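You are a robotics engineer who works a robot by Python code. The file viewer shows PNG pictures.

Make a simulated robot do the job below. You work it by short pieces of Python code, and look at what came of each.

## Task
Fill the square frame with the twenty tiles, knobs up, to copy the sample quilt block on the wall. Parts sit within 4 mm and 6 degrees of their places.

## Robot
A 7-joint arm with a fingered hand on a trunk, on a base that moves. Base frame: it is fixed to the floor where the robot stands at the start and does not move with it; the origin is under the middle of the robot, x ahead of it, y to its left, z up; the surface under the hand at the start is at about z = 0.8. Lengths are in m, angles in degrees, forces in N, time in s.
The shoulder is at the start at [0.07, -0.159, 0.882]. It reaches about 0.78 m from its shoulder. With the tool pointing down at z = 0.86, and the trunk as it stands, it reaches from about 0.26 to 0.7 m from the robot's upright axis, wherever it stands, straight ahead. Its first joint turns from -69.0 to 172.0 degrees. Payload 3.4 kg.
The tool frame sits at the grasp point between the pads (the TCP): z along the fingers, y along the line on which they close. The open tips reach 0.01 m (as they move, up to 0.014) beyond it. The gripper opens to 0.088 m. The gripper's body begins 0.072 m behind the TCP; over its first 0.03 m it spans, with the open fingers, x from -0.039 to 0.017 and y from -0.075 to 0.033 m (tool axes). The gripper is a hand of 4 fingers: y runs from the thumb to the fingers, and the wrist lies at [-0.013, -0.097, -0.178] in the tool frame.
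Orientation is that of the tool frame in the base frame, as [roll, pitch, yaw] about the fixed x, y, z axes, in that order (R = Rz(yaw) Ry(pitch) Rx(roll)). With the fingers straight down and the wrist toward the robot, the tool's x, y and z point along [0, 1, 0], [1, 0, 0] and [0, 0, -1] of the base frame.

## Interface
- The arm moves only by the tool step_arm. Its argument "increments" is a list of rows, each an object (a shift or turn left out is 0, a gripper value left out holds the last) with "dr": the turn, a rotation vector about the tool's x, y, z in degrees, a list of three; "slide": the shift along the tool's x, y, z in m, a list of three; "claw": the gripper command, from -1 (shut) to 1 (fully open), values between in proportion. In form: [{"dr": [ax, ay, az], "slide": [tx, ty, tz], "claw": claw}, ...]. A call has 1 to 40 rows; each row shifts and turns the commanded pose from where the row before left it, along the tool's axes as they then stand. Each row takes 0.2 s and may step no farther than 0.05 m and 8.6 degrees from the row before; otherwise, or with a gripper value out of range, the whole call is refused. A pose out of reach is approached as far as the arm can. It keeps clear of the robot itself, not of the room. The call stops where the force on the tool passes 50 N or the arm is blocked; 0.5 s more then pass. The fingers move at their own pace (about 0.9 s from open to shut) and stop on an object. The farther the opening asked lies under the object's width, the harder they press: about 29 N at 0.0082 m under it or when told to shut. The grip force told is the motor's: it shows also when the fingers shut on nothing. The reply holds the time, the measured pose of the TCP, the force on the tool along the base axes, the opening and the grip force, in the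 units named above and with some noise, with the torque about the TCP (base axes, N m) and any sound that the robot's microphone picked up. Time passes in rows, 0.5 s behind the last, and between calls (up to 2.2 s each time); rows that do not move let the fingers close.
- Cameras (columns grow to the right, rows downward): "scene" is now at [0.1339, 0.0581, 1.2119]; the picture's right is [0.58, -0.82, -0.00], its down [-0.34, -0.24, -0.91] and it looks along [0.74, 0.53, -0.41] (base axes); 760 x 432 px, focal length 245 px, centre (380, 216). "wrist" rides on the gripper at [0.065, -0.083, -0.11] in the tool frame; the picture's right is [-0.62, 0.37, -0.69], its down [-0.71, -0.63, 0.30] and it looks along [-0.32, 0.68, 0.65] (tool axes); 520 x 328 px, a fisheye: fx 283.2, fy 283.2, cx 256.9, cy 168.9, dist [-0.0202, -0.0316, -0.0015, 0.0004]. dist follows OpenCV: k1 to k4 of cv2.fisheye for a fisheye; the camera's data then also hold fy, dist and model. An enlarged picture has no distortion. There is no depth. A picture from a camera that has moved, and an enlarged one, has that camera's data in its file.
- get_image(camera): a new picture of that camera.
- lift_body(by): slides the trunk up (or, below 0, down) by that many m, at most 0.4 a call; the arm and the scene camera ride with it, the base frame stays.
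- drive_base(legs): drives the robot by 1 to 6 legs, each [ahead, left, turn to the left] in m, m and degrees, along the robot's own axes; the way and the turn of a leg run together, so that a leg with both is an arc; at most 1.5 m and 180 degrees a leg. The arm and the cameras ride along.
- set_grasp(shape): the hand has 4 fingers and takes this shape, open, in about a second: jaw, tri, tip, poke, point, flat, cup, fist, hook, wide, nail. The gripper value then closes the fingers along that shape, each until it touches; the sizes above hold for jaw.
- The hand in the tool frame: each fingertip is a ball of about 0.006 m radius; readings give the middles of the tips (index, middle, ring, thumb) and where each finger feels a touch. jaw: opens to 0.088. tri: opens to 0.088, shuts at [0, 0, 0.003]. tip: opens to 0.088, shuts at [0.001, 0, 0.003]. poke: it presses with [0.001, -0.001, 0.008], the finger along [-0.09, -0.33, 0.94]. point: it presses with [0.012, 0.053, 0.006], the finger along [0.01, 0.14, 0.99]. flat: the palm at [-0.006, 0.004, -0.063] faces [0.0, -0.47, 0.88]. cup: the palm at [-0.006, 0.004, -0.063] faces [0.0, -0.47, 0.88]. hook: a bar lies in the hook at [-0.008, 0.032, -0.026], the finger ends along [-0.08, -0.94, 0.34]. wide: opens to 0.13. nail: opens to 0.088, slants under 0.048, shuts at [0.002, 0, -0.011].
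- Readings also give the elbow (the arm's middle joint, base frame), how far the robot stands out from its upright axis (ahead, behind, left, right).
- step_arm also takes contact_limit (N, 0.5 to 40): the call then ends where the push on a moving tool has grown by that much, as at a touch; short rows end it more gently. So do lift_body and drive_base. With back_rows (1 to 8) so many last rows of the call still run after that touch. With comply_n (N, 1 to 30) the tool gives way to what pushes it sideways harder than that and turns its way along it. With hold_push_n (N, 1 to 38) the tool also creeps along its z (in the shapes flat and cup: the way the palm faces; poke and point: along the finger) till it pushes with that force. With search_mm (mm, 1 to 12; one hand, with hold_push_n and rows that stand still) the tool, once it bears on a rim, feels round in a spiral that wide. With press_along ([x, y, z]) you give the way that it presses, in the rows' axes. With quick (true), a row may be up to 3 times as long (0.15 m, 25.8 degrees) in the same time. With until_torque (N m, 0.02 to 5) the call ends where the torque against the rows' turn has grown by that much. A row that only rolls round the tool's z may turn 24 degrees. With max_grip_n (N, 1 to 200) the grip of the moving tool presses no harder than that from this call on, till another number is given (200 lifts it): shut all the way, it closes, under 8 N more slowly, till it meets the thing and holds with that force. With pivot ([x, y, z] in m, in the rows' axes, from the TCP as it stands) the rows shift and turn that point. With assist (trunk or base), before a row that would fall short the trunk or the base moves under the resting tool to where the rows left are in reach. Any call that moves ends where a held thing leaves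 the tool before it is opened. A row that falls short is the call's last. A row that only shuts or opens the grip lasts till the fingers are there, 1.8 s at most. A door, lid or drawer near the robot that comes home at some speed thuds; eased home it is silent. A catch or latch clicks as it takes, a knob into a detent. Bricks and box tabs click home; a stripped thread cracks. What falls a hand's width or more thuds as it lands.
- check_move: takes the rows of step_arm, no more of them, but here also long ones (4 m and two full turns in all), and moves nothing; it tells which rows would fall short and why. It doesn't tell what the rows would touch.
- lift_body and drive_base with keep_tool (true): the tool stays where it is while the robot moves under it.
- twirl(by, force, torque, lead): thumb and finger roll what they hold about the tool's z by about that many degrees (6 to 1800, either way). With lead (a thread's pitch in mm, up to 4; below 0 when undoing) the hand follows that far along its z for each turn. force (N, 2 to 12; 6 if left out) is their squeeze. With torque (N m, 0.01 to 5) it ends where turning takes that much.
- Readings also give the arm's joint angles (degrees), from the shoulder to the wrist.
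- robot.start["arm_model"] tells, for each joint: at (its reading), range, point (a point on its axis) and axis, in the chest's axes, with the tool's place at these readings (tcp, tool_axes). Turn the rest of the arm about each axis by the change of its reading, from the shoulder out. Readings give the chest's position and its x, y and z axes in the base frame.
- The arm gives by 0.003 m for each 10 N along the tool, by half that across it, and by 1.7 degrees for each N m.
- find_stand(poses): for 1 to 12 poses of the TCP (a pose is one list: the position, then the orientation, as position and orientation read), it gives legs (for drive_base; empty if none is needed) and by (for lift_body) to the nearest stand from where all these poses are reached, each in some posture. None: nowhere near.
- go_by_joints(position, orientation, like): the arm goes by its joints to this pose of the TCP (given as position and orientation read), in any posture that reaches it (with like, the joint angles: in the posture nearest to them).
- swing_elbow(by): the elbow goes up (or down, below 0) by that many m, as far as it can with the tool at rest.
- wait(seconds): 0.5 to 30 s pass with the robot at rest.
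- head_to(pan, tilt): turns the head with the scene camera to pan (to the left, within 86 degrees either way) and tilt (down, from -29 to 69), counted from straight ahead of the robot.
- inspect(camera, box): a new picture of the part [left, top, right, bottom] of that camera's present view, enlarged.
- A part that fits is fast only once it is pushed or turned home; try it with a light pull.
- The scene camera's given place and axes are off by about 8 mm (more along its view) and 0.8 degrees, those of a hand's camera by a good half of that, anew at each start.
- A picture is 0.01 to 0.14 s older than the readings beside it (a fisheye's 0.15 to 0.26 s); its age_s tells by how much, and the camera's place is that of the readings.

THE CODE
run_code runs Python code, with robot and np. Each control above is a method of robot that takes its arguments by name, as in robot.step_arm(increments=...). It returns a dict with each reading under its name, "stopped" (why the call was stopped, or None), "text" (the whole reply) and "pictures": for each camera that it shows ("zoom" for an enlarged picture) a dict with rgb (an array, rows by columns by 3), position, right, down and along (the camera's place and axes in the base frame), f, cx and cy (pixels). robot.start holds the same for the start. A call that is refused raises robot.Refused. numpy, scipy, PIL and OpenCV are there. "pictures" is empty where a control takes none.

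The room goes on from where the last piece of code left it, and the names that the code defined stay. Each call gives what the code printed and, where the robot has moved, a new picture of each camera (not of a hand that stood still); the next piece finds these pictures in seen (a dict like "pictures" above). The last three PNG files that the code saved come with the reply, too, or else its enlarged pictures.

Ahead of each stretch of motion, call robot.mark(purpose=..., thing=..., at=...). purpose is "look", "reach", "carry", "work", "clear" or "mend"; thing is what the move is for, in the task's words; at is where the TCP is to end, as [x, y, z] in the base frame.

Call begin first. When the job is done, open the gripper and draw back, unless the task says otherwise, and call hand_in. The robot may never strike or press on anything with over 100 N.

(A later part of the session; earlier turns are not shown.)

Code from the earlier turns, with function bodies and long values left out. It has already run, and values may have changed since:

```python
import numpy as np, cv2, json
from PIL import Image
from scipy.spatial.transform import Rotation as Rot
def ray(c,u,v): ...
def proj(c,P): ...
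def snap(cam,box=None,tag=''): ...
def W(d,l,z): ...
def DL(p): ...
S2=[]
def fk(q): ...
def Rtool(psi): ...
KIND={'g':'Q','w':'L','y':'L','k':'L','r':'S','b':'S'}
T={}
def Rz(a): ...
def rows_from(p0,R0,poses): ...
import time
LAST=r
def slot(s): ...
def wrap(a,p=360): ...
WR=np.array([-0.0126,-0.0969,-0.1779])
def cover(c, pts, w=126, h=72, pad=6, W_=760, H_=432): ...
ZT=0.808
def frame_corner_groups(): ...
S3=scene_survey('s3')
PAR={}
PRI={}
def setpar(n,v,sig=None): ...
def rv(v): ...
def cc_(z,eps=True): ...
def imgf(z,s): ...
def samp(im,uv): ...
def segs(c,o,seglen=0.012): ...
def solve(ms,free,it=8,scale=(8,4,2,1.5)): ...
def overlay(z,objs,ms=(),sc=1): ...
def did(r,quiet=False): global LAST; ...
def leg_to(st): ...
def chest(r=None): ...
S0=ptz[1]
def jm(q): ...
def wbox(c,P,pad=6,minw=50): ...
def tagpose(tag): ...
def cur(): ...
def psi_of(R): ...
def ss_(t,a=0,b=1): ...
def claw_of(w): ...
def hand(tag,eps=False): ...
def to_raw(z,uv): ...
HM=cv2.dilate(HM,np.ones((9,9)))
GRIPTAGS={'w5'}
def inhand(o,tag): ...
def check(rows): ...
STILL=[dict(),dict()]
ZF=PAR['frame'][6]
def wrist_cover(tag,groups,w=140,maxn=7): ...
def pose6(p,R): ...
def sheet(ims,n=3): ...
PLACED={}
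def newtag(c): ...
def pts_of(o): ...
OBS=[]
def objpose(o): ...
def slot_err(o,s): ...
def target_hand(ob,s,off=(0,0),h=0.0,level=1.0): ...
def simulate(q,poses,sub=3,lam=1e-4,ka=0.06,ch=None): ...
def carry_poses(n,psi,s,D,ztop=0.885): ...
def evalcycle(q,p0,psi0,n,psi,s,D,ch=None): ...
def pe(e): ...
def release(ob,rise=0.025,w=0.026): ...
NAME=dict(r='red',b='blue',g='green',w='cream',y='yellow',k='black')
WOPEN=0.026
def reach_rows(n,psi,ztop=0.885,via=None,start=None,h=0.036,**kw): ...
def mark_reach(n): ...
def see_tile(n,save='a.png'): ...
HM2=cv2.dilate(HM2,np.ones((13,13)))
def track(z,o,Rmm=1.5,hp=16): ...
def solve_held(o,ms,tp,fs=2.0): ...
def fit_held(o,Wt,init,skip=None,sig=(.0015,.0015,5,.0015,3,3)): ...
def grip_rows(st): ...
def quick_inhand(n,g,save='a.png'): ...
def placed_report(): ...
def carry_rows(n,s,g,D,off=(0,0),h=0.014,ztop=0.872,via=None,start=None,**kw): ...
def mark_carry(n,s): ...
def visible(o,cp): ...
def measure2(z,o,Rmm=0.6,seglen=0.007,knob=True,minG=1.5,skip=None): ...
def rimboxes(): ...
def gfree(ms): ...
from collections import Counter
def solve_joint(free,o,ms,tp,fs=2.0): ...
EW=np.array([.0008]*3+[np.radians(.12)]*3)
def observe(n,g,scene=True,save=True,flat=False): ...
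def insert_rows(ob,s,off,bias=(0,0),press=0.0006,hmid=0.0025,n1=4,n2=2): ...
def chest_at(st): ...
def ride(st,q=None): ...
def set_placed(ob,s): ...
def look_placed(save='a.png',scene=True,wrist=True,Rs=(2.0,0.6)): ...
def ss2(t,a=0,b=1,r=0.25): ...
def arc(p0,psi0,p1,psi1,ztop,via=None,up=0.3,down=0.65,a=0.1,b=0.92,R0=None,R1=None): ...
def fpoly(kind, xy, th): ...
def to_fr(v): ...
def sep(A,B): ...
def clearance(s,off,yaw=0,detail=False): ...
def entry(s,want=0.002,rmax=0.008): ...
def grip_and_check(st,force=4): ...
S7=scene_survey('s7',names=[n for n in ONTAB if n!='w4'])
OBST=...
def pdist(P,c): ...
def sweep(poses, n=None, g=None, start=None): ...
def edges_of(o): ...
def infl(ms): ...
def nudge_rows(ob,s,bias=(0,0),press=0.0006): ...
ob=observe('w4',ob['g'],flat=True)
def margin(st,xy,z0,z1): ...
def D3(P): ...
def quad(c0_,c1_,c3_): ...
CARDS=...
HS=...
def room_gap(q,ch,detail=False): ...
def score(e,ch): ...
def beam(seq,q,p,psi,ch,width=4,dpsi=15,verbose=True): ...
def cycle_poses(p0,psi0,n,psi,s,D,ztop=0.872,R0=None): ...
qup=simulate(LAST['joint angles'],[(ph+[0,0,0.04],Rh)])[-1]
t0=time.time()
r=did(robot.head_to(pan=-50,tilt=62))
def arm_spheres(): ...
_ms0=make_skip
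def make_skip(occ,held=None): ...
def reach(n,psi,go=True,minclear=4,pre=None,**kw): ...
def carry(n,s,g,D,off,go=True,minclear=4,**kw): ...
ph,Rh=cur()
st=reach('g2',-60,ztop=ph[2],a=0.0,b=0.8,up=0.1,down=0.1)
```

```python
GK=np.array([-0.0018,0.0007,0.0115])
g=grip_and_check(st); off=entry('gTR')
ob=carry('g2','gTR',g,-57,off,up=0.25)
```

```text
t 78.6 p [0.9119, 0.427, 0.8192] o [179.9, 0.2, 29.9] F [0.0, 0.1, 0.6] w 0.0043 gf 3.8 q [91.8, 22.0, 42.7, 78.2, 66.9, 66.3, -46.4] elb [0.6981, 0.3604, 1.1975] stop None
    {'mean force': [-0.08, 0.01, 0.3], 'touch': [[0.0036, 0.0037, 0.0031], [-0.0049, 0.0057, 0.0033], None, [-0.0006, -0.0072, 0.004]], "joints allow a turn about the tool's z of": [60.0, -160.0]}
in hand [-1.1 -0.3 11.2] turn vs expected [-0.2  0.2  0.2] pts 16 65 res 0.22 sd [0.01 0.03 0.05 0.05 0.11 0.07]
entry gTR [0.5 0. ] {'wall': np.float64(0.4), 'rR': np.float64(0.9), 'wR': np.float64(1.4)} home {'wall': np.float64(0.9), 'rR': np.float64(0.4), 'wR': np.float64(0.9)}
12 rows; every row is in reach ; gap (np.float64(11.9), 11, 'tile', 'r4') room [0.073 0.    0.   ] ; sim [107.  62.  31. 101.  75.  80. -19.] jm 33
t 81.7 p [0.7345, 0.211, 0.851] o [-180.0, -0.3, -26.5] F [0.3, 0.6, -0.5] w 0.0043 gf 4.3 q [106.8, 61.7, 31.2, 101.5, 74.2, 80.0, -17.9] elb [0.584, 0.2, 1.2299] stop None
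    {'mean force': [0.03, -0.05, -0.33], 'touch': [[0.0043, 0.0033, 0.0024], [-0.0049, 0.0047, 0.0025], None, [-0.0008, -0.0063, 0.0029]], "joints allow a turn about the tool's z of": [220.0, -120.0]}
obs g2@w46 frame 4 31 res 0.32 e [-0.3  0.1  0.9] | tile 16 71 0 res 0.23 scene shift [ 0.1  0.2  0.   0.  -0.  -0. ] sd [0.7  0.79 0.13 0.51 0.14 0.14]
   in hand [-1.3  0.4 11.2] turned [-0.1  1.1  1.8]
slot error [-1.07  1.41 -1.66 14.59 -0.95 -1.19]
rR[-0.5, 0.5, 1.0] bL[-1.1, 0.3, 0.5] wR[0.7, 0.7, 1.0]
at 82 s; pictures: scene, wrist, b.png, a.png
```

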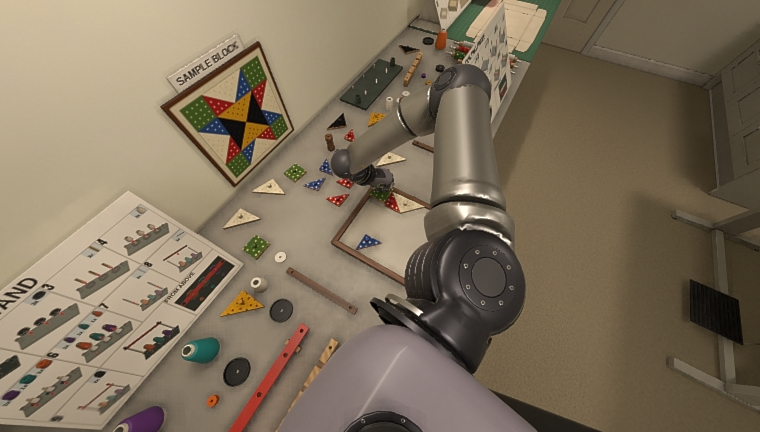

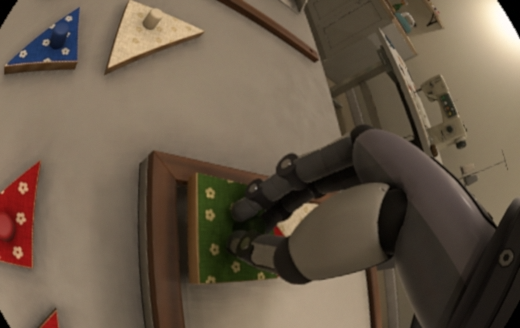

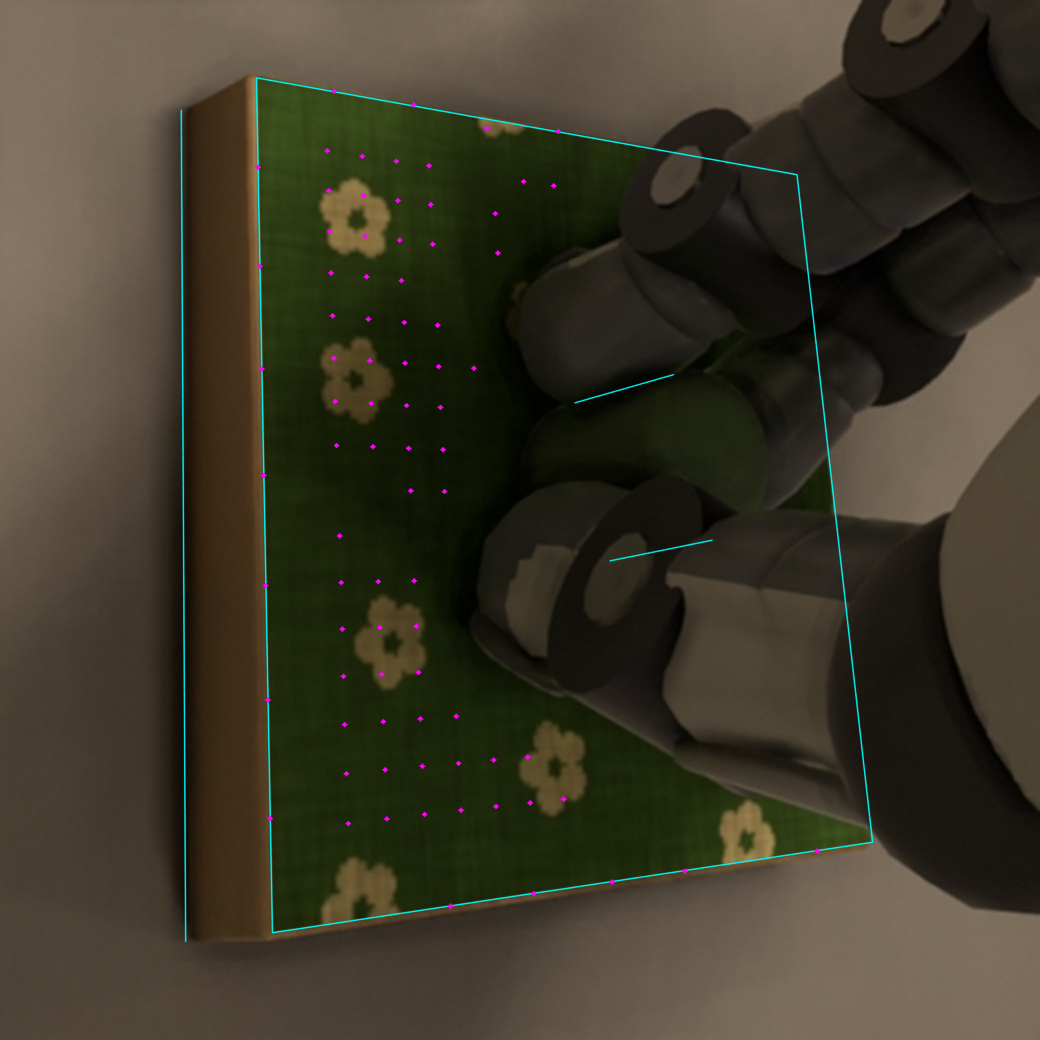

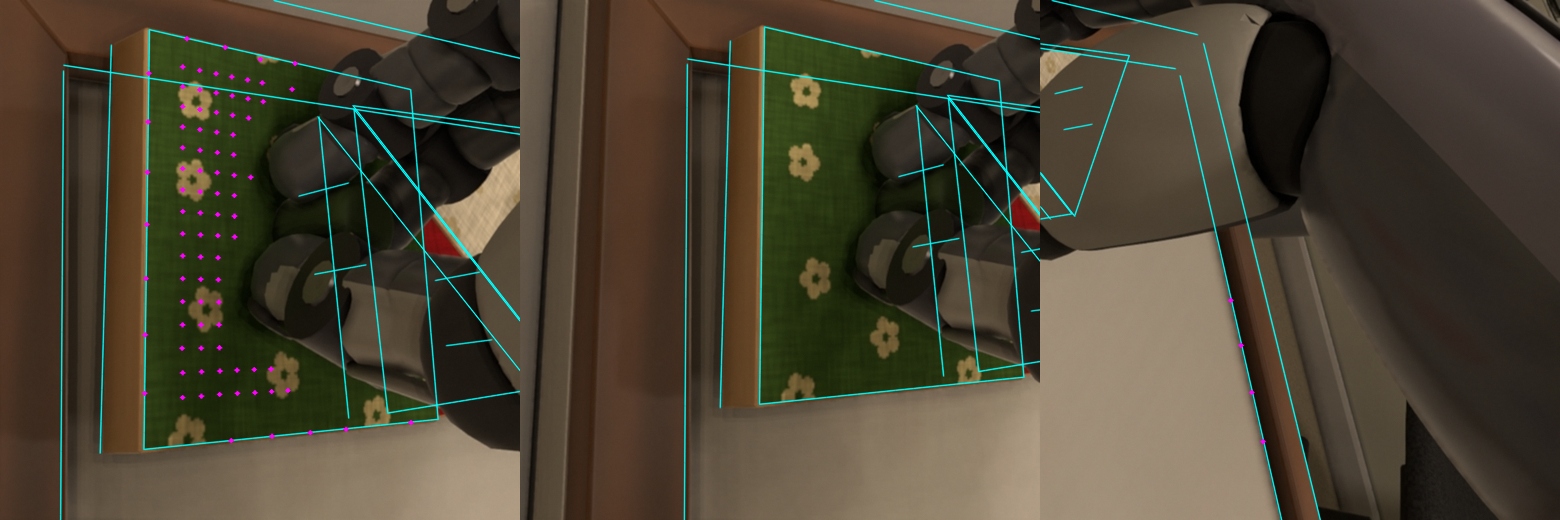

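```python
tw=ob['tw']; z=snap('wrist',[130,140,230,240],tw)
im=overlay(z,['frame'],[],2); Image.fromarray(np.clip(cv2.resize(z['rgb'],None,fx=2,fy=2,interpolation=cv2.INTER_CUBIC)*2.0,0,255).astype(np.uint8)).save('a.png')
c=cc_(z)
for k,s,uv,n,P in segs(c,'frame',0.01)[:3]:
    offs=np.arange(-30,31,3.); pr=samp(imgf(z,0.8),uv[None]+offs[:,None,None]*n).mean(1); print(k,uv.mean(0).round(),n.round(2),[tuple(x) for x in pr.round().astype(int).tolist()])
z=min(ob['Ss'],key=lambda z:np.linalg.norm(proj(z,objpose(ob['o'])[0])[0]-[380,216])); Image.fromarray(overlay(z,['frame',ob['o']]+[k+'@1' for k in PLACED],ob['sm']+ob['sf']+ob['pm'],2)).save('b.png')
```

```text
il0 [257. 320.] [-1.   -0.01] [(60, 50, 38), (59, 49, 37), (58, 48, 37), (56, 46, 35), (51, 42, 32), (40, 32, 24), (39, 31, 23), (40, 32, 23), (63, 50, 39), (47, 30, 18), (48, 30, 18), (54, 37, 25), (55, 38, 27), (56, 39, 27), (56, 39, 27), (57, 39, 28), (57, 39, 28), (58, 40, 28), (59, 40, 28), (60, 41, 28), (60, 41, 29)]
ib3 [444. 247.] [ 0.15 -0.99] [(78, 80, 37), (72, 75, 34), (68, 72, 32), (69, 72, 33), (73, 75, 35), (78, 79, 37), (80, 79, 38), (77, 77, 36), (71, 73, 33), (61, 67, 28), (58, 66, 27), (51, 61, 23), (44, 57, 19), (43, 56, 19), (44, 58, 19), (44, 58, 19), (44, 58, 19), (44, 58, 20), (44, 58, 19), (44, 58, 19), (44, 59, 20)]
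ib3 [338. 230.] [ 0.15 -0.99] [(65, 53, 30), (64, 53, 30), (62, 51, 28), (58, 47, 25), (55, 45, 23), (57, 46, 24), (56, 45, 22), (58, 46, 23), (59, 47, 24), (59, 47, 24), (59, 47, 23), (56, 44, 20), (57, 45, 21), (58, 46, 21), (58, 46, 21), (59, 47, 22), (62, 49, 22), (66, 52, 24), (69, 55, 27), (70, 55, 28), (71, 56, 29)]
at 82 s; pictures: a.png, b.png
```

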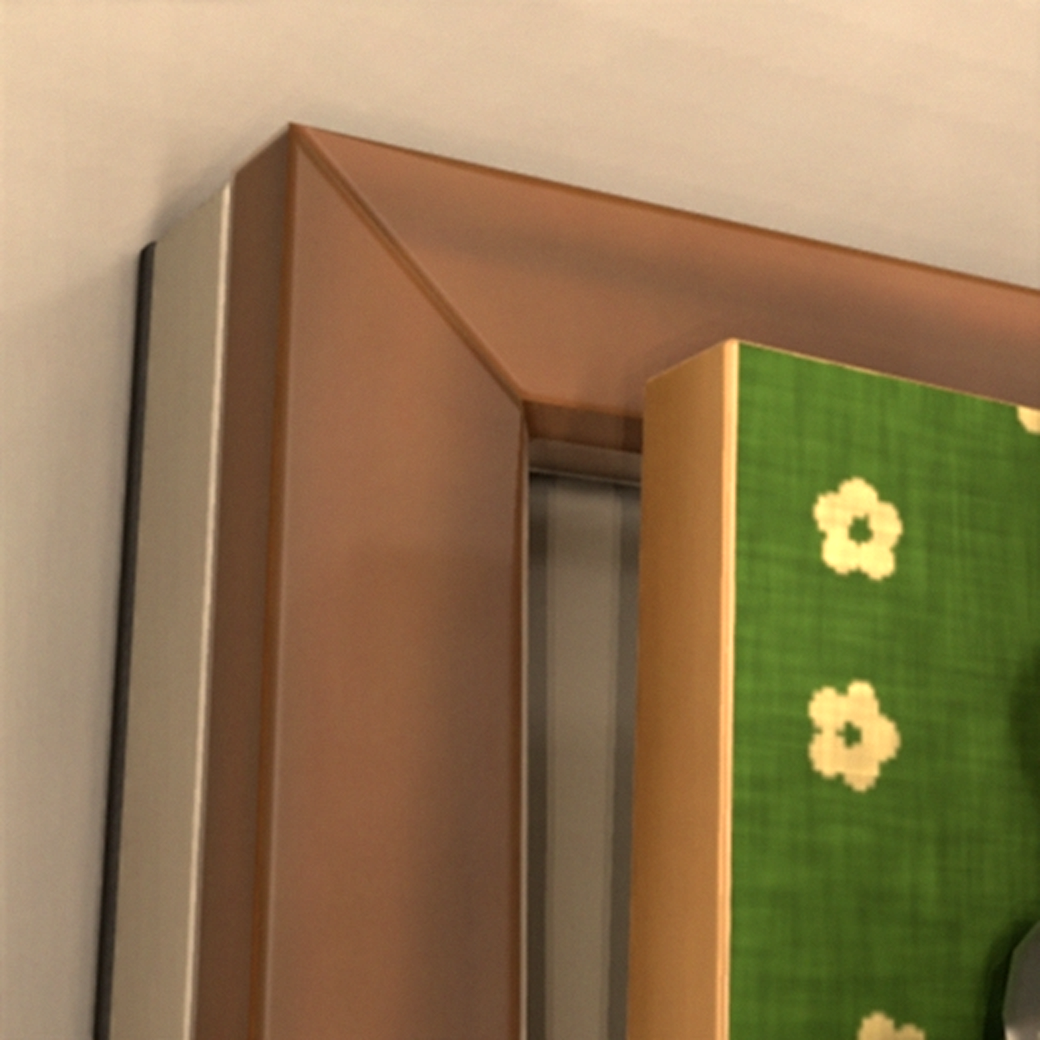

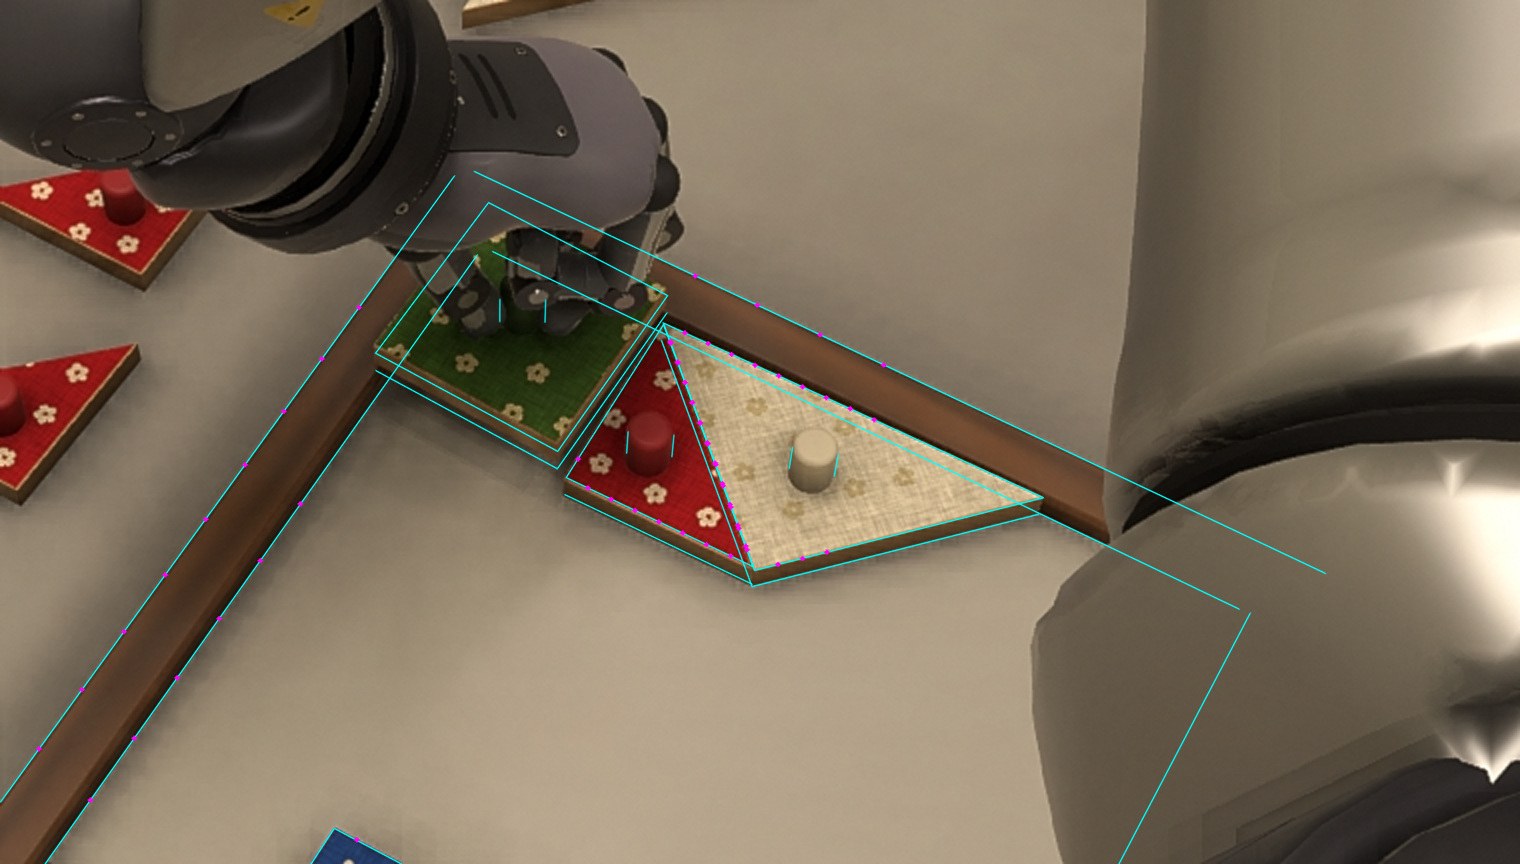

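```python
setpar('base',[0.0,0.0],[0.0005,0.001])
_e4=edges_of
def edges_of(o):
    E=_e4(o)
    if o=='frame':
        x,y,th,a,b,zt,zf,rr,zb=PAR['frame']; c=np.array([x,y,0])
        for k in range(4):
            Rk=Rz(th+90*k); E['ow%d'%k]=(c+Rk@np.array([b+PAR['base'][0],-b+0.004,zf+PAR['base'][1]]),c+Rk@np.array([b+PAR['base'][0],b-0.004,zf+PAR['base'][1]]),0)
    return E
_v3=visible
def visible(o,cp):
    out=_v3(o,cp)
    if o=='frame':
        x,y,th,a,b,zt,zf,rr,zb=PAR['frame']; E=edges_of(o)
        for k in range(4):
            if ((cp-[x,y,0])@Rz(th+90*k)[:,0]-b)/(cp[2]-zt)>0.12: out.append(('ow%d'%k,)+E['ow%d'%k][:2]+(0,))
    return out
def chroma(x): return np.log((x[...,0]+3)**2/((x[...,1]+3)*(x[...,2]+3)))
def measure_frame(z,Rmm=0.6,seglen=0.01,skip=None):
    c=cc_(z); im=imgf(z,0.8); out=[]; cz=dict(z); cz.update(right=[1,0,0],down=[0,1,0],along=[0,0,1]); grip=z['tag'] in GRIPTAGS; wr=z['cam']=='wrist'
    for k,s,uv,n,P in segs(c,'frame',seglen/1.6):
        if wr:
            q=np.clip(to_raw(z,uv)*4,0,[2079,1311]).astype(int)
            if (HM if grip else HM2)[q[:,1],q[:,0]].any(): continue
        if skip is not None and skip('frame',k,P,c): continue
        v=P-c['position']; e=np.cross(v,[0.3,0.2,1]); e/=np.linalg.norm(e); e2=np.cross(v,e); e2/=np.linalg.norm(e2); u0=proj(c,P)[0]
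        pxm=np.hypot((proj(c,P+e*1e-3)[0]-u0)@n,(proj(c,P+e2*1e-3)[0]-u0)@n)
        w=Rz(PAR['frame'][2]+90*int(k[-1]))[:,0]*0.002*(1 if k[0]=='i' else -1)
        if (proj(c,P+w)[0]-u0)@n<0: n=-n
        R=max(2.5,Rmm*pxm); dp=max(3.0,0.6*pxm); offs=np.arange(-R-2*dp-1,R+2*dp+1.01,0.25); di=int(dp*4)
        pr=samp(im,uv[None]+offs[:,None,None]*n).mean(1); ch=chroma(pr); lum=np.log(pr.sum(1)+10); gl=np.gradient(lum,0.25); gr=np.linalg.norm(np.gradient(pr,0.25,axis=0),axis=1); best=None
        for i in np.nonzero((gr[1:-1]>=gr[:-2])&(gr[1:-1]>gr[2:])&(gr[1:-1]>1.0))[0]+1:
            if i<=2*di or i>=len(offs)-2*di-1: continue
            cin=ch[i+di//2:i+2*di].max(); cout=np.median(ch[i-2*di:i-di//2]); lin=lum[i+di]; lout=lum[i-di]
            if k[:2]=='ib': ok=lout-lin>0.25 and 0.3<cout<0.8 and gl[i]<0
            elif k[:2]=='ow': ok=cin-cout>0.25 and cout<0.8 and gl[i]<0
            else: ok=cin-cout>0.25 and cin>0.85 and 0.2<cout<0.82 and ch[i-di//2]<cout+0.12
            if not ok: continue
            sc=gr[i]*np.exp(-0.5*(offs[i]/R)**2)
            if best is None or sc>best[0]: best=(sc,i)
        if best is None: continue
        i=best[1]; d=0.5*(gr[i-1]-gr[i+1])/(gr[i-1]-2*gr[i]+gr[i+1]-1e-9); q=uv.mean(0)+n*(offs[i]+0.25*d)
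        out.append(dict(z=z['id'],tag=z['tag'],o='frame',e=k,s=s,uv=q,ray=ray(cz,*q),sig=np.hypot(0.4/pxm*1e-3,0.00006)))
    return out
_m2=measure2
def measure2(z,o,Rmm=0.6,seglen=0.007,knob=True,minG=1.5,skip=None):
    if o=='frame': return measure_frame(z,Rmm,0.012,skip)
    return _m2(z,o,Rmm,seglen,knob,minG,skip)
def frame_groups():
    f=PAR['frame']; out=[]
    for k in range(4):
        for s in np.linspace(-0.1,0.1,7):
            out.append(np.r_[f[:2],0]+np.array([[f[3],s-0.012,f[6]],[f[3],s+0.012,f[6]],[f[4],s,f[5]],[f[4],s,f[6]]])@Rz(f[2]+90*k).T)
    return out
# calibrate the outer base edge on the clear head views
ow=[m for z in S2+S3+S7 for m in measure_frame(z,1.5) if m['e'][:2]=='ow']; infl(ow); r_,sd=solve(ow,['base'],scale=(8,4,2,2)); print(len(ow),PAR['base']*1e3,sd['base']*1e3,np.median(abs(r_))*1e3)
def observe(n,g,scene=True,save=True,flat=False):
    tw=newtag('w'); GRIPTAGS.add(tw); cw=snap('wrist',None,tw); tagpose(tw); PRI['e:'+tw]=(np.zeros(6),EW)
    o=n+'@'+tw; ph,Rh=hand(tw); setpar('o:'+o,pose6(ph+Rh@g[0],Rh@g[1]))
    Wt=[snap('wrist',wbox(cc_(cw),pts_of(o),10,120),tw)]
    if KIND[n[0]]=='L':
        V=pts_of(o); Wt+=wrist_cover(tw,[np.r_[V[[i,i+3]],[objpose(o)[0]]] for i in range(3)],w=150)
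    pl=[k+'@1' for k in PLACED]
    Wf=wrist_cover(tw,frame_groups()+[pts_of(k)[:len(pts_of(k))//2] for k in pl],maxn=9); res1=9
    for R,fs in ((3,20),(1,5),(0.6,2)):
        skip=make_skip(pl+[o],o)
        fm=infl(sum([measure2(z,'frame',R,skip=skip) for z in Wf+Wt[:1]],[]))
        if fm: res1,_=solve_joint(['e:'+tw],o,fm,[],fs)
        ph,Rh=hand(tw,True); setpar('o:'+o,pose6(ph+Rh@g[0],Rh@g[1]))
    init=PAR['o:'+o].copy(); sig=(.002,.002,5,.0015,3,3)
    if flat: init[3:]=[ZF,0,0]; sig=(.002,.002,5,.0003,.3,.3)
    ms,tp,res,sd=fit_held(o,Wt,init,make_skip(pl),sig); infl(ms)
    w_only=PAR['o:'+o].copy(); Ss=[]; sm=[]; sf=[]; pm=[]; ts=None
    skip=make_skip(pl+[o],o)
    if scene:
        ts=newtag('s'); cs=snap('scene',None,ts); c=cc_(cs)
        Ss=[snap('scene',b,ts) for b in cover(c,[pts_of(o)]+frame_corner_groups()+[pts_of(k) for k in pl])]
        for R,fs in ((2.0,8),(1,2)):
            sf=infl(sum([measure2(z,'frame',R,skip=skip) for z in Ss],[]))
            if len(sf)>12: solve_joint(['e:'+ts],o,sf,[],fs)
        if len(sf)<=12: Ss=[]; sf=[]
    for R,fs in ((2.0,6),(1.0,2)):
        sm=infl([m for z in Ss for m in measure2(z,o,R,knob=False,skip=make_skip(pl)) if m['e'][0]=='t'])
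        if len(sm)<4: sm=[]
        res,sd=solve_joint(['e:'+tw,'o:'+o]+(['e:'+ts] if sm else []),o,fm+ms+sm+(sf if sm else []),tp,fs); sd=sd['o:'+o]
        if not Ss: break
    if pl:
        skip=make_skip(pl+[o],o)
        for k in pl: PRI['o:'+k]=(PAR['o:'+k].copy(),np.array([.0005,.0005,0.8]))
        for R in (1.2,0.5):
            pm=infl([m for z in Wf+Wt[:1] for k in pl for m in measure2(z,k,R,skip=skip,knob=False)]+[m for z in Ss for k in pl for m in measure2(z,k,R,skip=skip,knob=False)])
            cnt=Counter(m['o'] for m in pm); pm=[m for m in pm if cnt[m['o']]>=5]
            if pm: solve(pm,['o:'+k for k in pl if cnt[k]>=5],scale=(R*6,R*3,2,1.5),it=4)
    ob=dict(n=n,o=o,tw=tw,ts=ts,Wt=Wt,Wf=Wf,Ss=Ss,fm=fm,ms=ms,sm=sm,sf=sf,tp=tp,pm=pm,g=inhand(o,tw),H=hand(tw,True),sd=sd); OBS.append(ob)
    U=np.array([1e3,1e3,1,1e3,1,1])
    print('obs',o,'frame',dict(Counter(m['e'] for m in fm)),len(sf),'res',round(res1,2),'e',(PAR['e:'+tw][:3]*1e3).round(1),'| tile',len(ms),len(tp),len(sm),'res',round(res,2),'scene shift',((PAR['o:'+o]-w_only)*U).round(1),'sd',(sd*U).round(2))
    print('   in hand',(ob['g'][0]*1e3).round(1),'turned',np.degrees(Rot.from_matrix(ob['g'][1]@g[1].T).as_rotvec()).round(1))
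    if save:
        ims=[overlay(z,['frame',o]+pl,fm+ms+tp+pm) for z in (Wt[:1]+sorted(Wf,key=lambda z:-sum(m['z']==z['id'] for m in fm)))[:2]]
        if Ss:
            z=min(Ss,key=lambda z:np.linalg.norm(proj(z,objpose(o)[0])[0]-[380,216])); im=overlay(z,['frame',o]+pl,sm+sf+pm,2); u=(proj(cc_(z),objpose(o)[0])[0]*2).astype(int); x=np.clip(u[0]-260,0,1000); y=np.clip(u[1]-260,0,344); ims.append(im[y:y+520,x:x+520])
        Image.fromarray(sheet(ims)).save('a.png')
    return ob
ob=observe('g2',ob['g']); print(slot_err(ob['o'],'gTR')); placed_report()
```

```text
95 [-0.41558257 -0.27270229] [0.19741383 0.33156   ] 0.03296229953603236
obs g2@w48 frame {'il0': 8, 'ot3': 7, 'ow0': 5, 'ib2': 7, 'ot2': 5} 63 res 0.33 e [ 1.  -1.2  1.7] | tile 16 70 11 res 0.16 scene shift [ 0.1  0.   0.   0.2  0.  -0. ] sd [0.11 0.19 0.11 0.26 0.12 0.13]
   in hand [-1.3  0.3 11. ] turned [-0.  -0.1  0. ]
[ 0.06 -0.31 -1.66 15.47 -1.02 -1.19]
rR[-0.4, 0.6, 1.1] bL[-1.2, 0.4, 0.4] wR[0.7, 0.7, 1.0]
at 82 s; pictures: a.png
```

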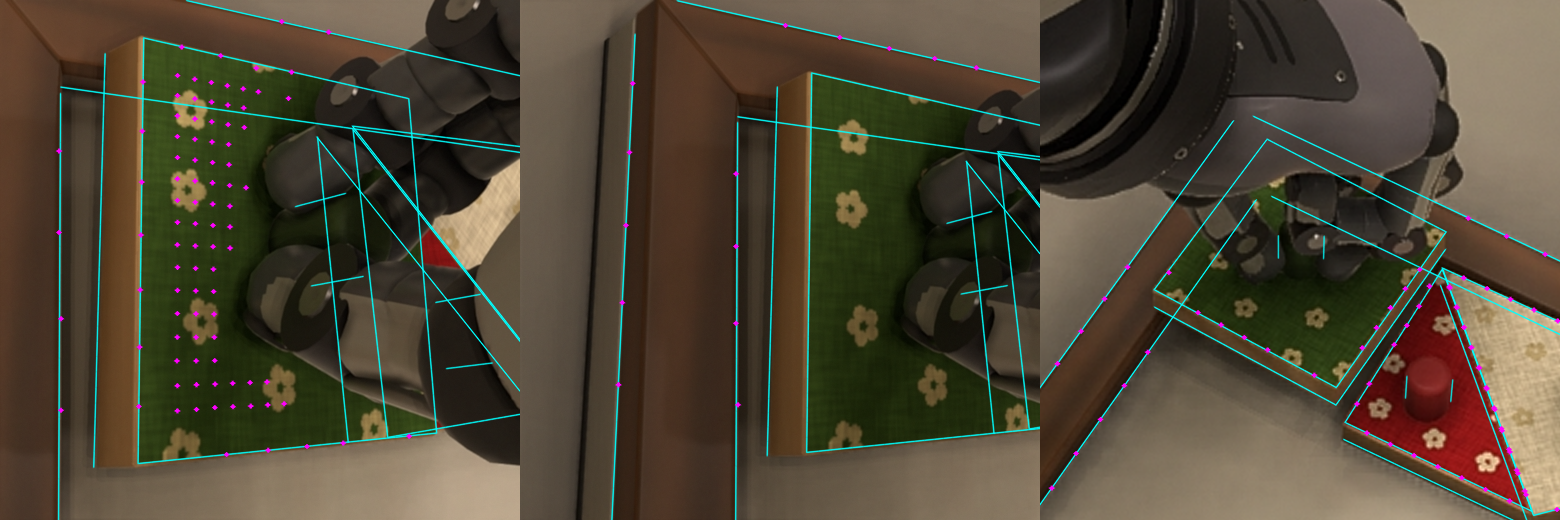

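```python
def insert(ob,s,off,bias=(0,0),limit=2.5,**kw):
    off=np.array(off,float); bias=np.array(bias,float); print('entry',clearance(s,off+bias,detail=True),'home',clearance(s,bias,detail=True))
    rows=insert_rows(ob,s,off,bias=bias,**kw)
    r=did(robot.step_arm(increments=rows+STILL,contact_limit=limit))
    if r['stopped']: did(robot.wait(seconds=0.5),True)
    ob2=observe(ob['n'],ob['g']); e=slot_err(ob2['o'],s); print('slot error (free fit)',e); placed_report(); return ob2
ob=insert(ob,'gTR',(0.0002,0.002),bias=(0.0003,-0.0002))
```

```text
entry {'wall': np.float64(0.4), 'rR': np.float64(1.2), 'wR': np.float64(1.1)} home {'wall': np.float64(0.6), 'rR': np.float64(1.0), 'wR': np.float64(0.9)}
t 83.3 p [0.7363, 0.2155, 0.8372] o [-179.8, 1.5, -25.1] F [0.0, 0.3, 0.1] w 0.0043 gf 4.1 q [104.9, 60.2, 31.7, 99.8, 75.4, 78.7, -20.1] elb [0.5913, 0.2051, 1.2256] stop stopped in row 6: the force on the tool changed by as much as was asked; the commanded pose now lies on the row's line, as far along as the tool got
    {'touch': [[0.0038, 0.0022, 0.0028], [-0.0047, 0.0052, 0.0041], None, [-0.0011, -0.0051, 0.0025]], "joints allow a turn about the tool's z of": [220.0, -120.0], 'stopped in row 6': "the force on the tool changed by as much as was asked; the commanded pose now lies on the row's line, as far along as the tool got"}
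    {'mean force': [-0.19, -0.37, -0.18], 'touch': [[0.0039, 0.0029, 0.0029], [-0.0051, 0.0047, 0.0029], None, [-0.0016, -0.0051, 0.0024]]}
obs g2@w50 frame {'ot3': 6, 'ow0': 10, 'ib2': 7, 'ot2': 5, 'il0': 2} 59 res 0.13 e [ 0.6  0.1 -0.6] | tile 16 68 11 res 0.18 scene shift [ 0.1 -0.   0.   0.1  0.   0. ] sd [0.12 0.21 0.11 0.25 0.12 0.13]
   in hand [-1.6  0.5 11. ] turned [ 0.2 -1.2 -0.2]
slot error (free fit) [1.   3.56 0.05 4.07 0.84 1.23]
rR[-0.4, 0.6, 1.0] bL[-1.2, 0.4, 0.3] wR[0.7, 0.7, 1.0]
at 84 s; pictures: scene, wrist, a.png
```

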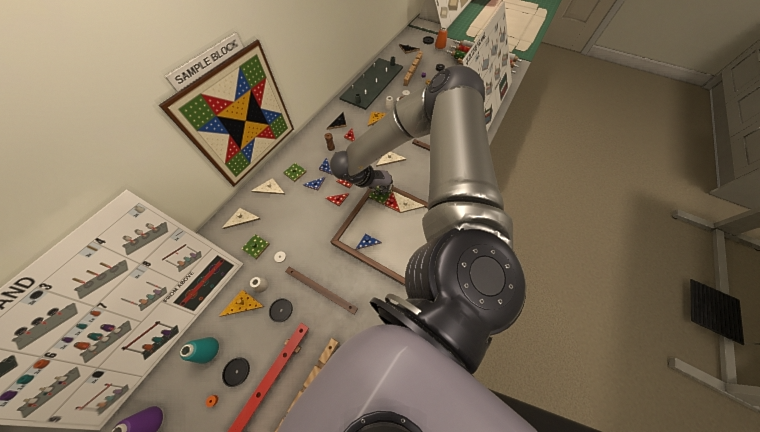

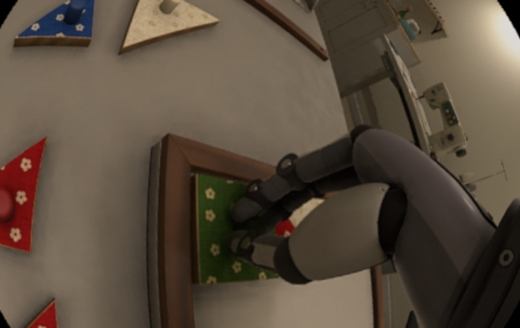

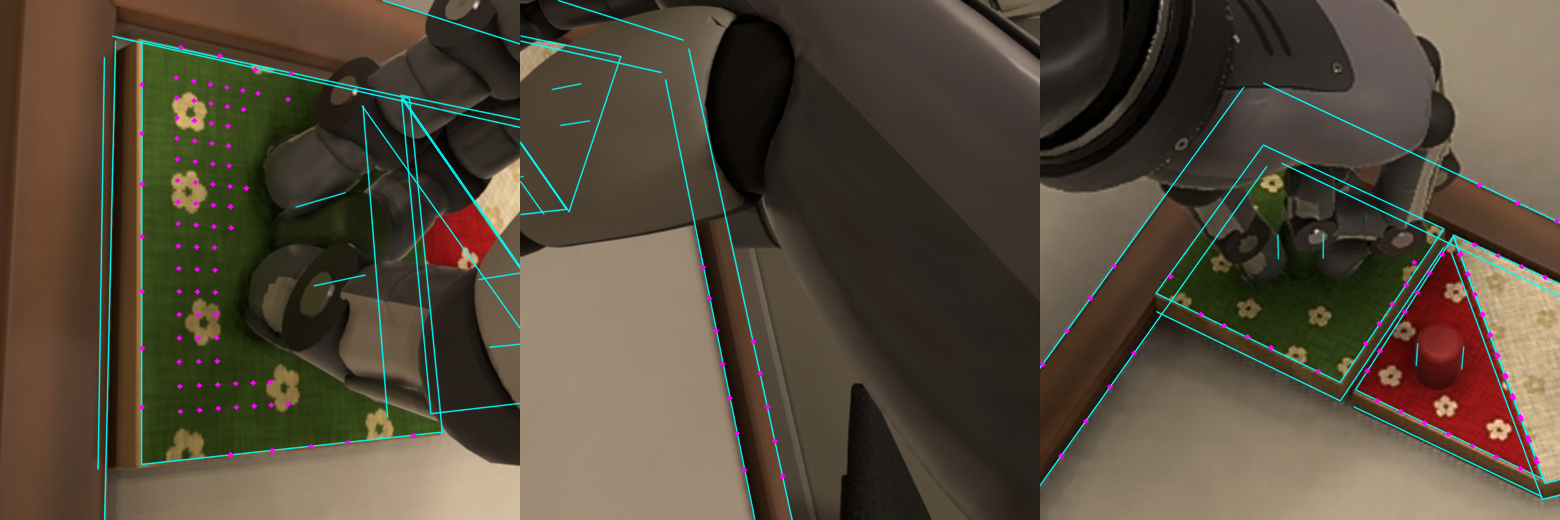

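```python
def finish(ob,s,bias=(0,0),press=0.0008,n=3):
    H=hand(ob['tw'],True); p1,R1=target_hand(ob,s,bias,-press); w=Rot.from_matrix(R1@H[1].T).as_rotvec()
    poses=[(np.r_[H[0][:2]+(p1[:2]-H[0][:2])*ss_(t,0,0.8),H[0][2]+(p1[2]-H[0][2])*t],rv(w*ss_(t,0,0.8))@H[1]) for t in np.arange(1,n+1)/n]
    r=did(robot.step_arm(increments=rows_from(*H,poses)+STILL))
    ob2=observe(ob['n'],ob['g']); print('slot error (free fit)',slot_err(ob2['o'],s)); placed_report(); return ob2
ob=finish(ob,'gTR',(0.0002,-0.0003))
```

```text
t 84.9 p [0.7352, 0.2108, 0.8328] o [-179.9, 0.0, -25.1] F [0.2, 0.5, 4.5] w 0.0043 gf 4.5 q [104.4, 60.4, 31.1, 100.1, 73.6, 77.8, -18.3] elb [0.5886, 0.2045, 1.2242] stop None
    {'mean force': [0.23, -0.59, 2.95], 'touch': [[0.0043, 0.0032, 0.0033], [-0.0046, 0.0048, 0.0045], None, [0.0013, -0.0081, 0.0062]], "joints allow a turn about the tool's z of": [220.0, -180.0]}
obs g2@w52 frame {'ot3': 6, 'ow0': 9, 'ib2': 7, 'ot2': 3, 'il0': 2} 59 res 0.11 e [ 1.3 -0.1  0.8] | tile 16 69 10 res 0.19 scene shift [ 0.3  0.2 -0.   0.4  0.  -0.1] sd [0.11 0.19 0.11 0.23 0.13 0.12]
   in hand [-1.5  0.7 10.9] turned [-0.1  0.  -0.3]
slot error (free fit) [ 0.02  0.22  0.41  0.25 -0.07 -0.03]
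rR[-0.5, 0.6, 1.0] bL[-1.2, 0.3, 0.2] wR[0.6, 0.8, 0.9]
at 85 s; pictures: scene, wrist, a.png
```

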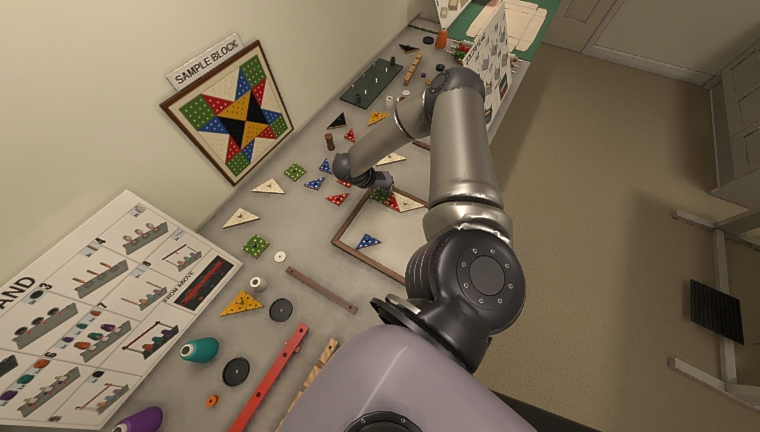

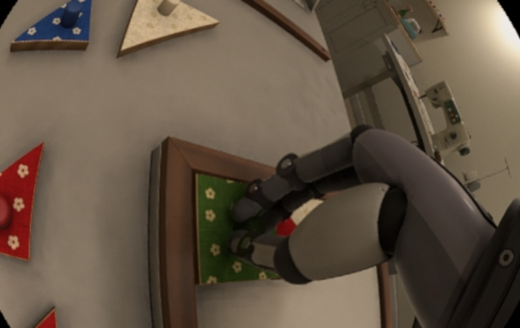

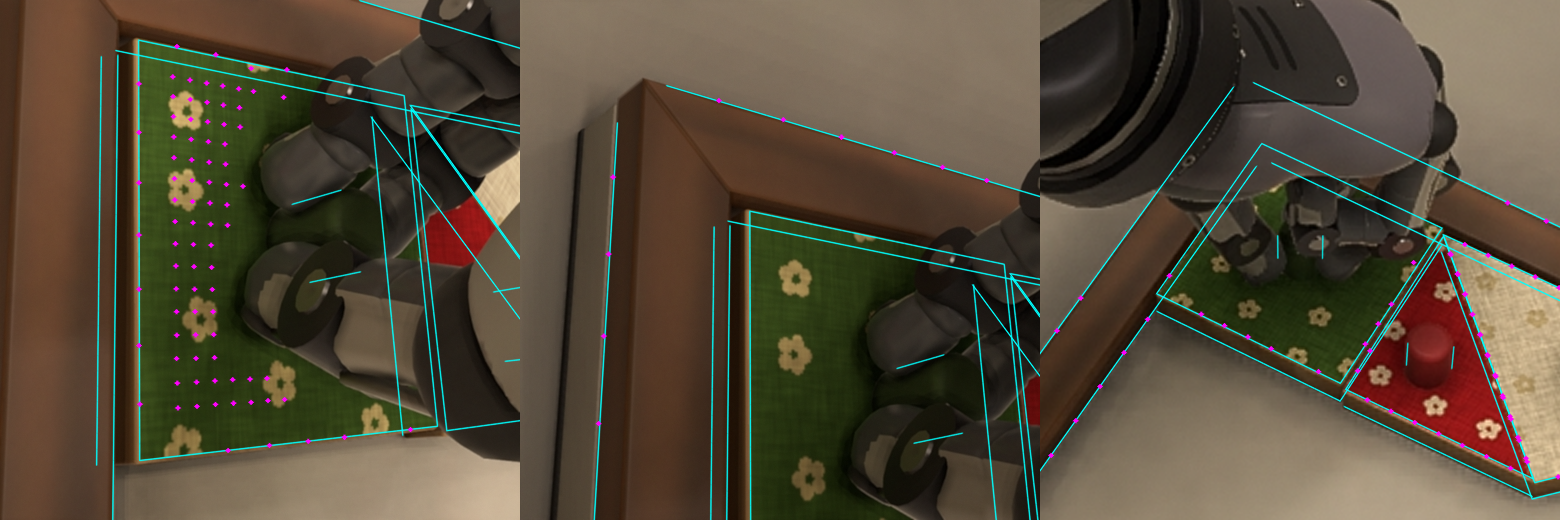

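```python
GK=np.array([-0.0015,0.0004,0.0123])
def next_tile(ob,s,n,psi,go=True,ztop=0.872,via=None,minclear=4,**kw):
    # let go of the tile just set and flow on to above the next knob
    ph,Rh=cur(); up=np.array([0,0,1.]); pre=[(ph+up*0.0008,Rh),(ph+up*0.0008,Rh),(ph+up*0.005,Rh),(ph+up*0.017,Rh)]
    rows0=rows_from(ph,Rh,pre); rows0[0]['claw']=claw_of(WOPEN)
    kw.setdefault('a',0.03); kw.setdefault('up',0.2)
    rows,poses=reach_rows(n,psi,ztop=ztop,via=via,start=pre[-1],**kw); c_=check(rows0+rows[:36]); Q=simulate(LAST['joint angles'],pre+poses); ch=chest(); rg=min(room_gap(q,ch,True) for q in Q)
    setpar('o:'+ob['n']+'@1',PAR['o:'+ob['o']][:3],[.002,.002,4]); sw=sweep(poses,n,None,start=pre[-1])
    print(len(rows),'rows;',c_[:200],'; gap',sw,'room',np.round(rg,3),'; sim',Q[-1].round(0),'jm',round(jm(Q).min()))
    if not(go and c_.startswith('every') and sw[0]>=minclear and rg[0]>0.008 and len(rows)<=38): print('NOT MOVED'); return None
    PLACED[ob['n']]=s
    robot.mark(purpose='clear',thing='the %s tile just set'%NAME[s[0]],at=[float(x) for x in pre[-1][0]])
    did(robot.step_arm(increments=rows0),True)
    mark_reach(n); r=did(robot.step_arm(increments=rows+STILL)); return see_tile(n)
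ph,Rh=cur(); ch=chest()
b=beam([('g1','gTL'),('w2','wT'),('b2','bT')],LAST['joint angles'],ph,psi_of(Rh),ch,width=3)
e=b[1][0]; st=next_tile(ob,'gTR','g1',e['psi'])
```

```text
total 19.8
  5.9 gap 25 body 194 step 8 g1 gTL psi -15 D -89 jm 27 29 q4 [ 86. 120.] err 0 trav 449 [93, 11, 43, 86, 50, 54, -60] [96, 42, 41, 117, 75, 86, 5]
  7.9 gap 25 body 194 step 15 w2 wT psi -30 D -115 jm 26 30 q4 [ 37. 119.] err 0 trav 658 [80, 14, 51, 37, 75, 41, -100] [96, 53, 44, 97, 95, 85, 8]
  6.0 gap 146 body 215 step 13 b2 bT psi -15 D 81 jm 26 37 q4 [ 83. 103.] err 0 trav 598 [97, 44, 34, 83, 42, 29, -80] [132, 63, -15, 97, 15, -34, -135]
20 rows; every row is in reach ; gap (np.float64(25.0), 0, 'tips', 'r4') room [0.024 0.    6.   ] ; sim [ 97.  13.  44.  90.  52.  55. -61.] jm 32
    {"joints allow a turn about the tool's z of": [220.0, -60.0]}
t 91.5 p [0.8974, 0.5851, 0.8458] o [180.0, -0.1, 74.8] F [-0.1, -0.4, -0.9] w 0.0258 gf 0.0 q [97.4, 12.3, 43.7, 89.7, 52.9, 54.8, -61.1] elb [0.7063, 0.4031, 1.2245] stop None
    {'mean force': [0.21, 0.05, 0.22], "joints allow a turn about the tool's z of": [90.0, -140.0]}
see g1 21 res 0.023 shift [-0.3  0.7 -0.1 -1.3] sd [0.06 0.09 0.1  0.17] in hand [-2.1 -0.7 37.3]
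at 92 s; pictures: scene, wrist, a.png
```

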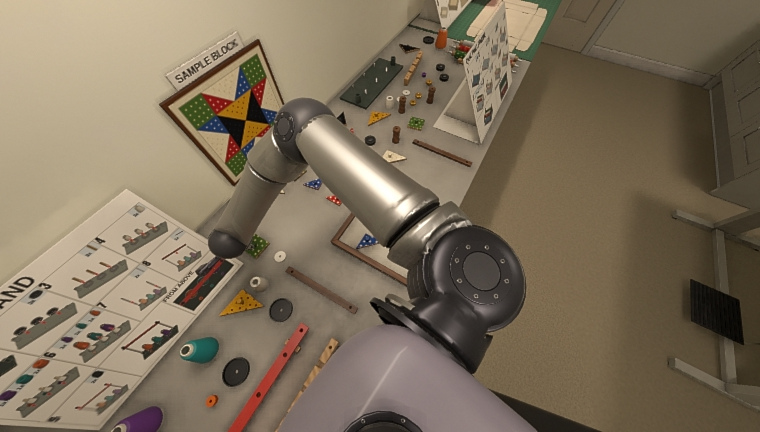

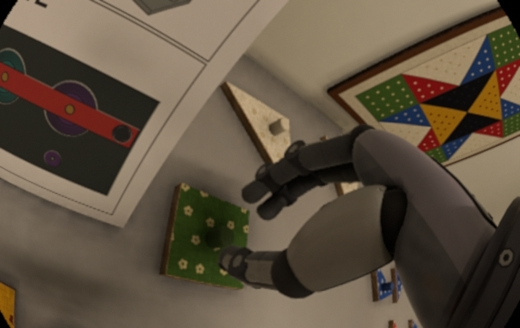

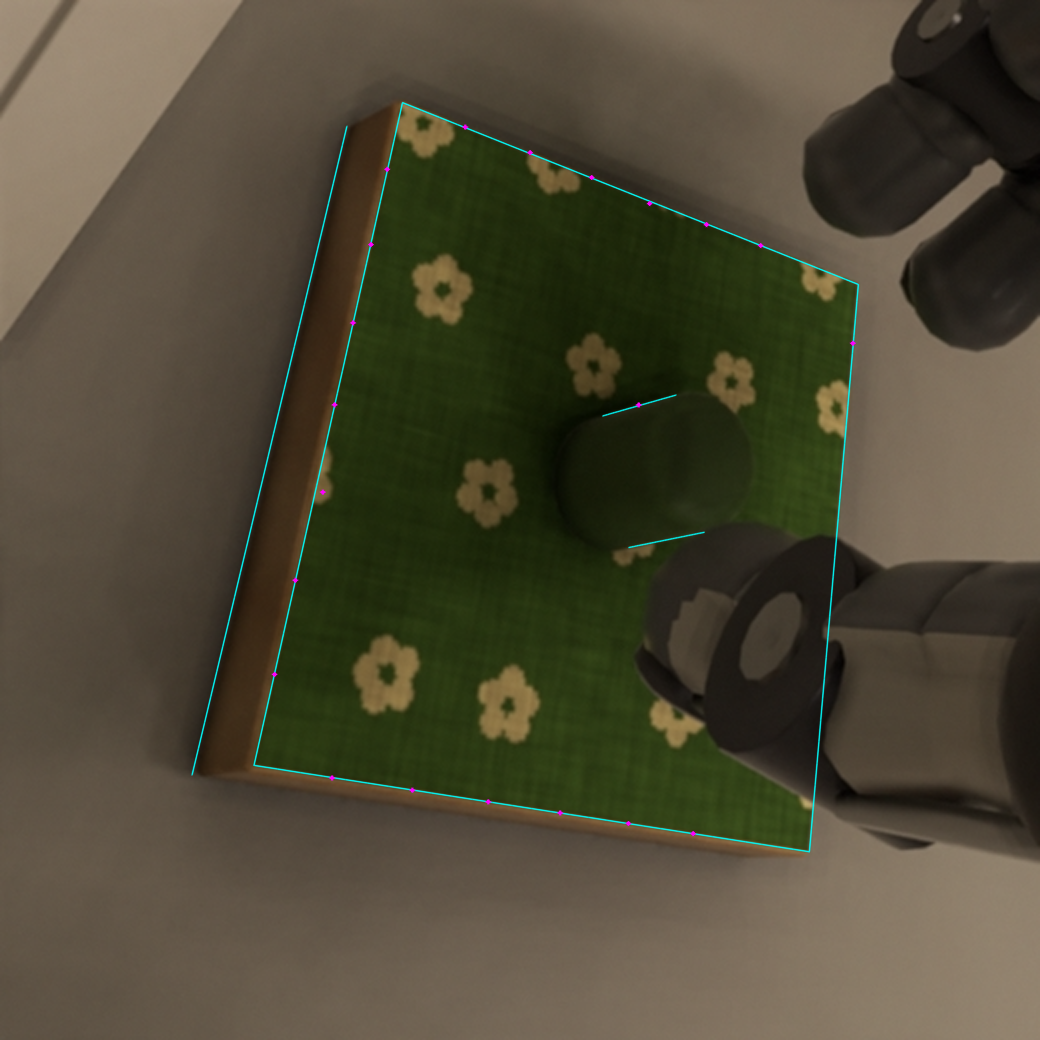

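```python
g=grip_and_check(st); off=np.array([-0.0005,-0.002]); print(clearance('gTL',off,detail=True))
ob=carry('g1','gTL',g,-89,off,up=0.25)
```

```text
t 94.3 p [0.8954, 0.5851, 0.8205] o [180.0, -0.1, 74.8] F [0.0, 0.0, 0.4] w 0.0044 gf 3.3 q [93.9, 11.0, 42.5, 86.8, 50.5, 53.6, -59.2] elb [0.7093, 0.4092, 1.2066] stop None
    {'mean force': [0.1, 0.06, -0.13], 'touch': [[0.0047, 0.0028, 0.0033], [-0.0058, 0.0035, 0.0045], None, [0.0006, -0.006, 0.0029]], "joints allow a turn about the tool's z of": [80.0, -130.0]}
in hand [-1.1 -1.3 12.5] turn vs expected [-0.  -0.   0.1] pts 17 69 res 0.24 sd [0.03 0.03 0.04 0.05 0.1  0.07]
{'wall': np.float64(1.4), 'bL': np.float64(1.7)}
19 rows; every row is in reach ; gap (np.float64(11.9), 17, 'tile', 'b1') room [0.024 0.    6.   ] ; sim [100.  43.  39. 119.  76.  86.   4.] jm 28
t 98.6 p [0.7011, 0.3762, 0.8483] o [180.0, -0.1, -13.3] F [0.1, 0.0, 0.1] w 0.0034 gf 3.2 q [99.1, 43.5, 40.7, 119.3, 75.2, 86.6, 3.8] elb [0.6523, 0.2608, 1.2246] stop None
    {'mean force': [-0.58, -0.13, -0.65], 'touch': [[0.004, 0.003, 0.0038], [-0.0051, 0.0043, 0.0044], None, [-0.0012, -0.0061, 0.0032]], "joints allow a turn about the tool's z of": [200.0, -350.0]}
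obs g1@w56 frame {'il0': 29, 'ib3': 6, 'ot3': 24, 'ow0': 30, 'il1': 24, 'ot1': 19, 'ib2': 1, 'ot2': 1} 64 res 0.07 e [0.2 0.2 1.6] | tile 19 50 16 res 0.15 scene shift [ 0.2 -0.1 -0.   0.4  0.1  0. ] sd [0.11 0.11 0.08 0.23 0.11 0.22]
   in hand [-0.8 -0.6 12.6] turned [2.9 2.5 2.6]
slot error [-0.47 -2.37 -2.4  14.72  2.3  -3.26]
rR[-0.2, 0.7, 0.9] bL[-1.1, 0.1, 0.3] wR[1.0, 0.8, 0.7] gTR[-0.4, 0.2, 0.2]
at 99 s; pictures: scene, wrist, b.png, a.png
```

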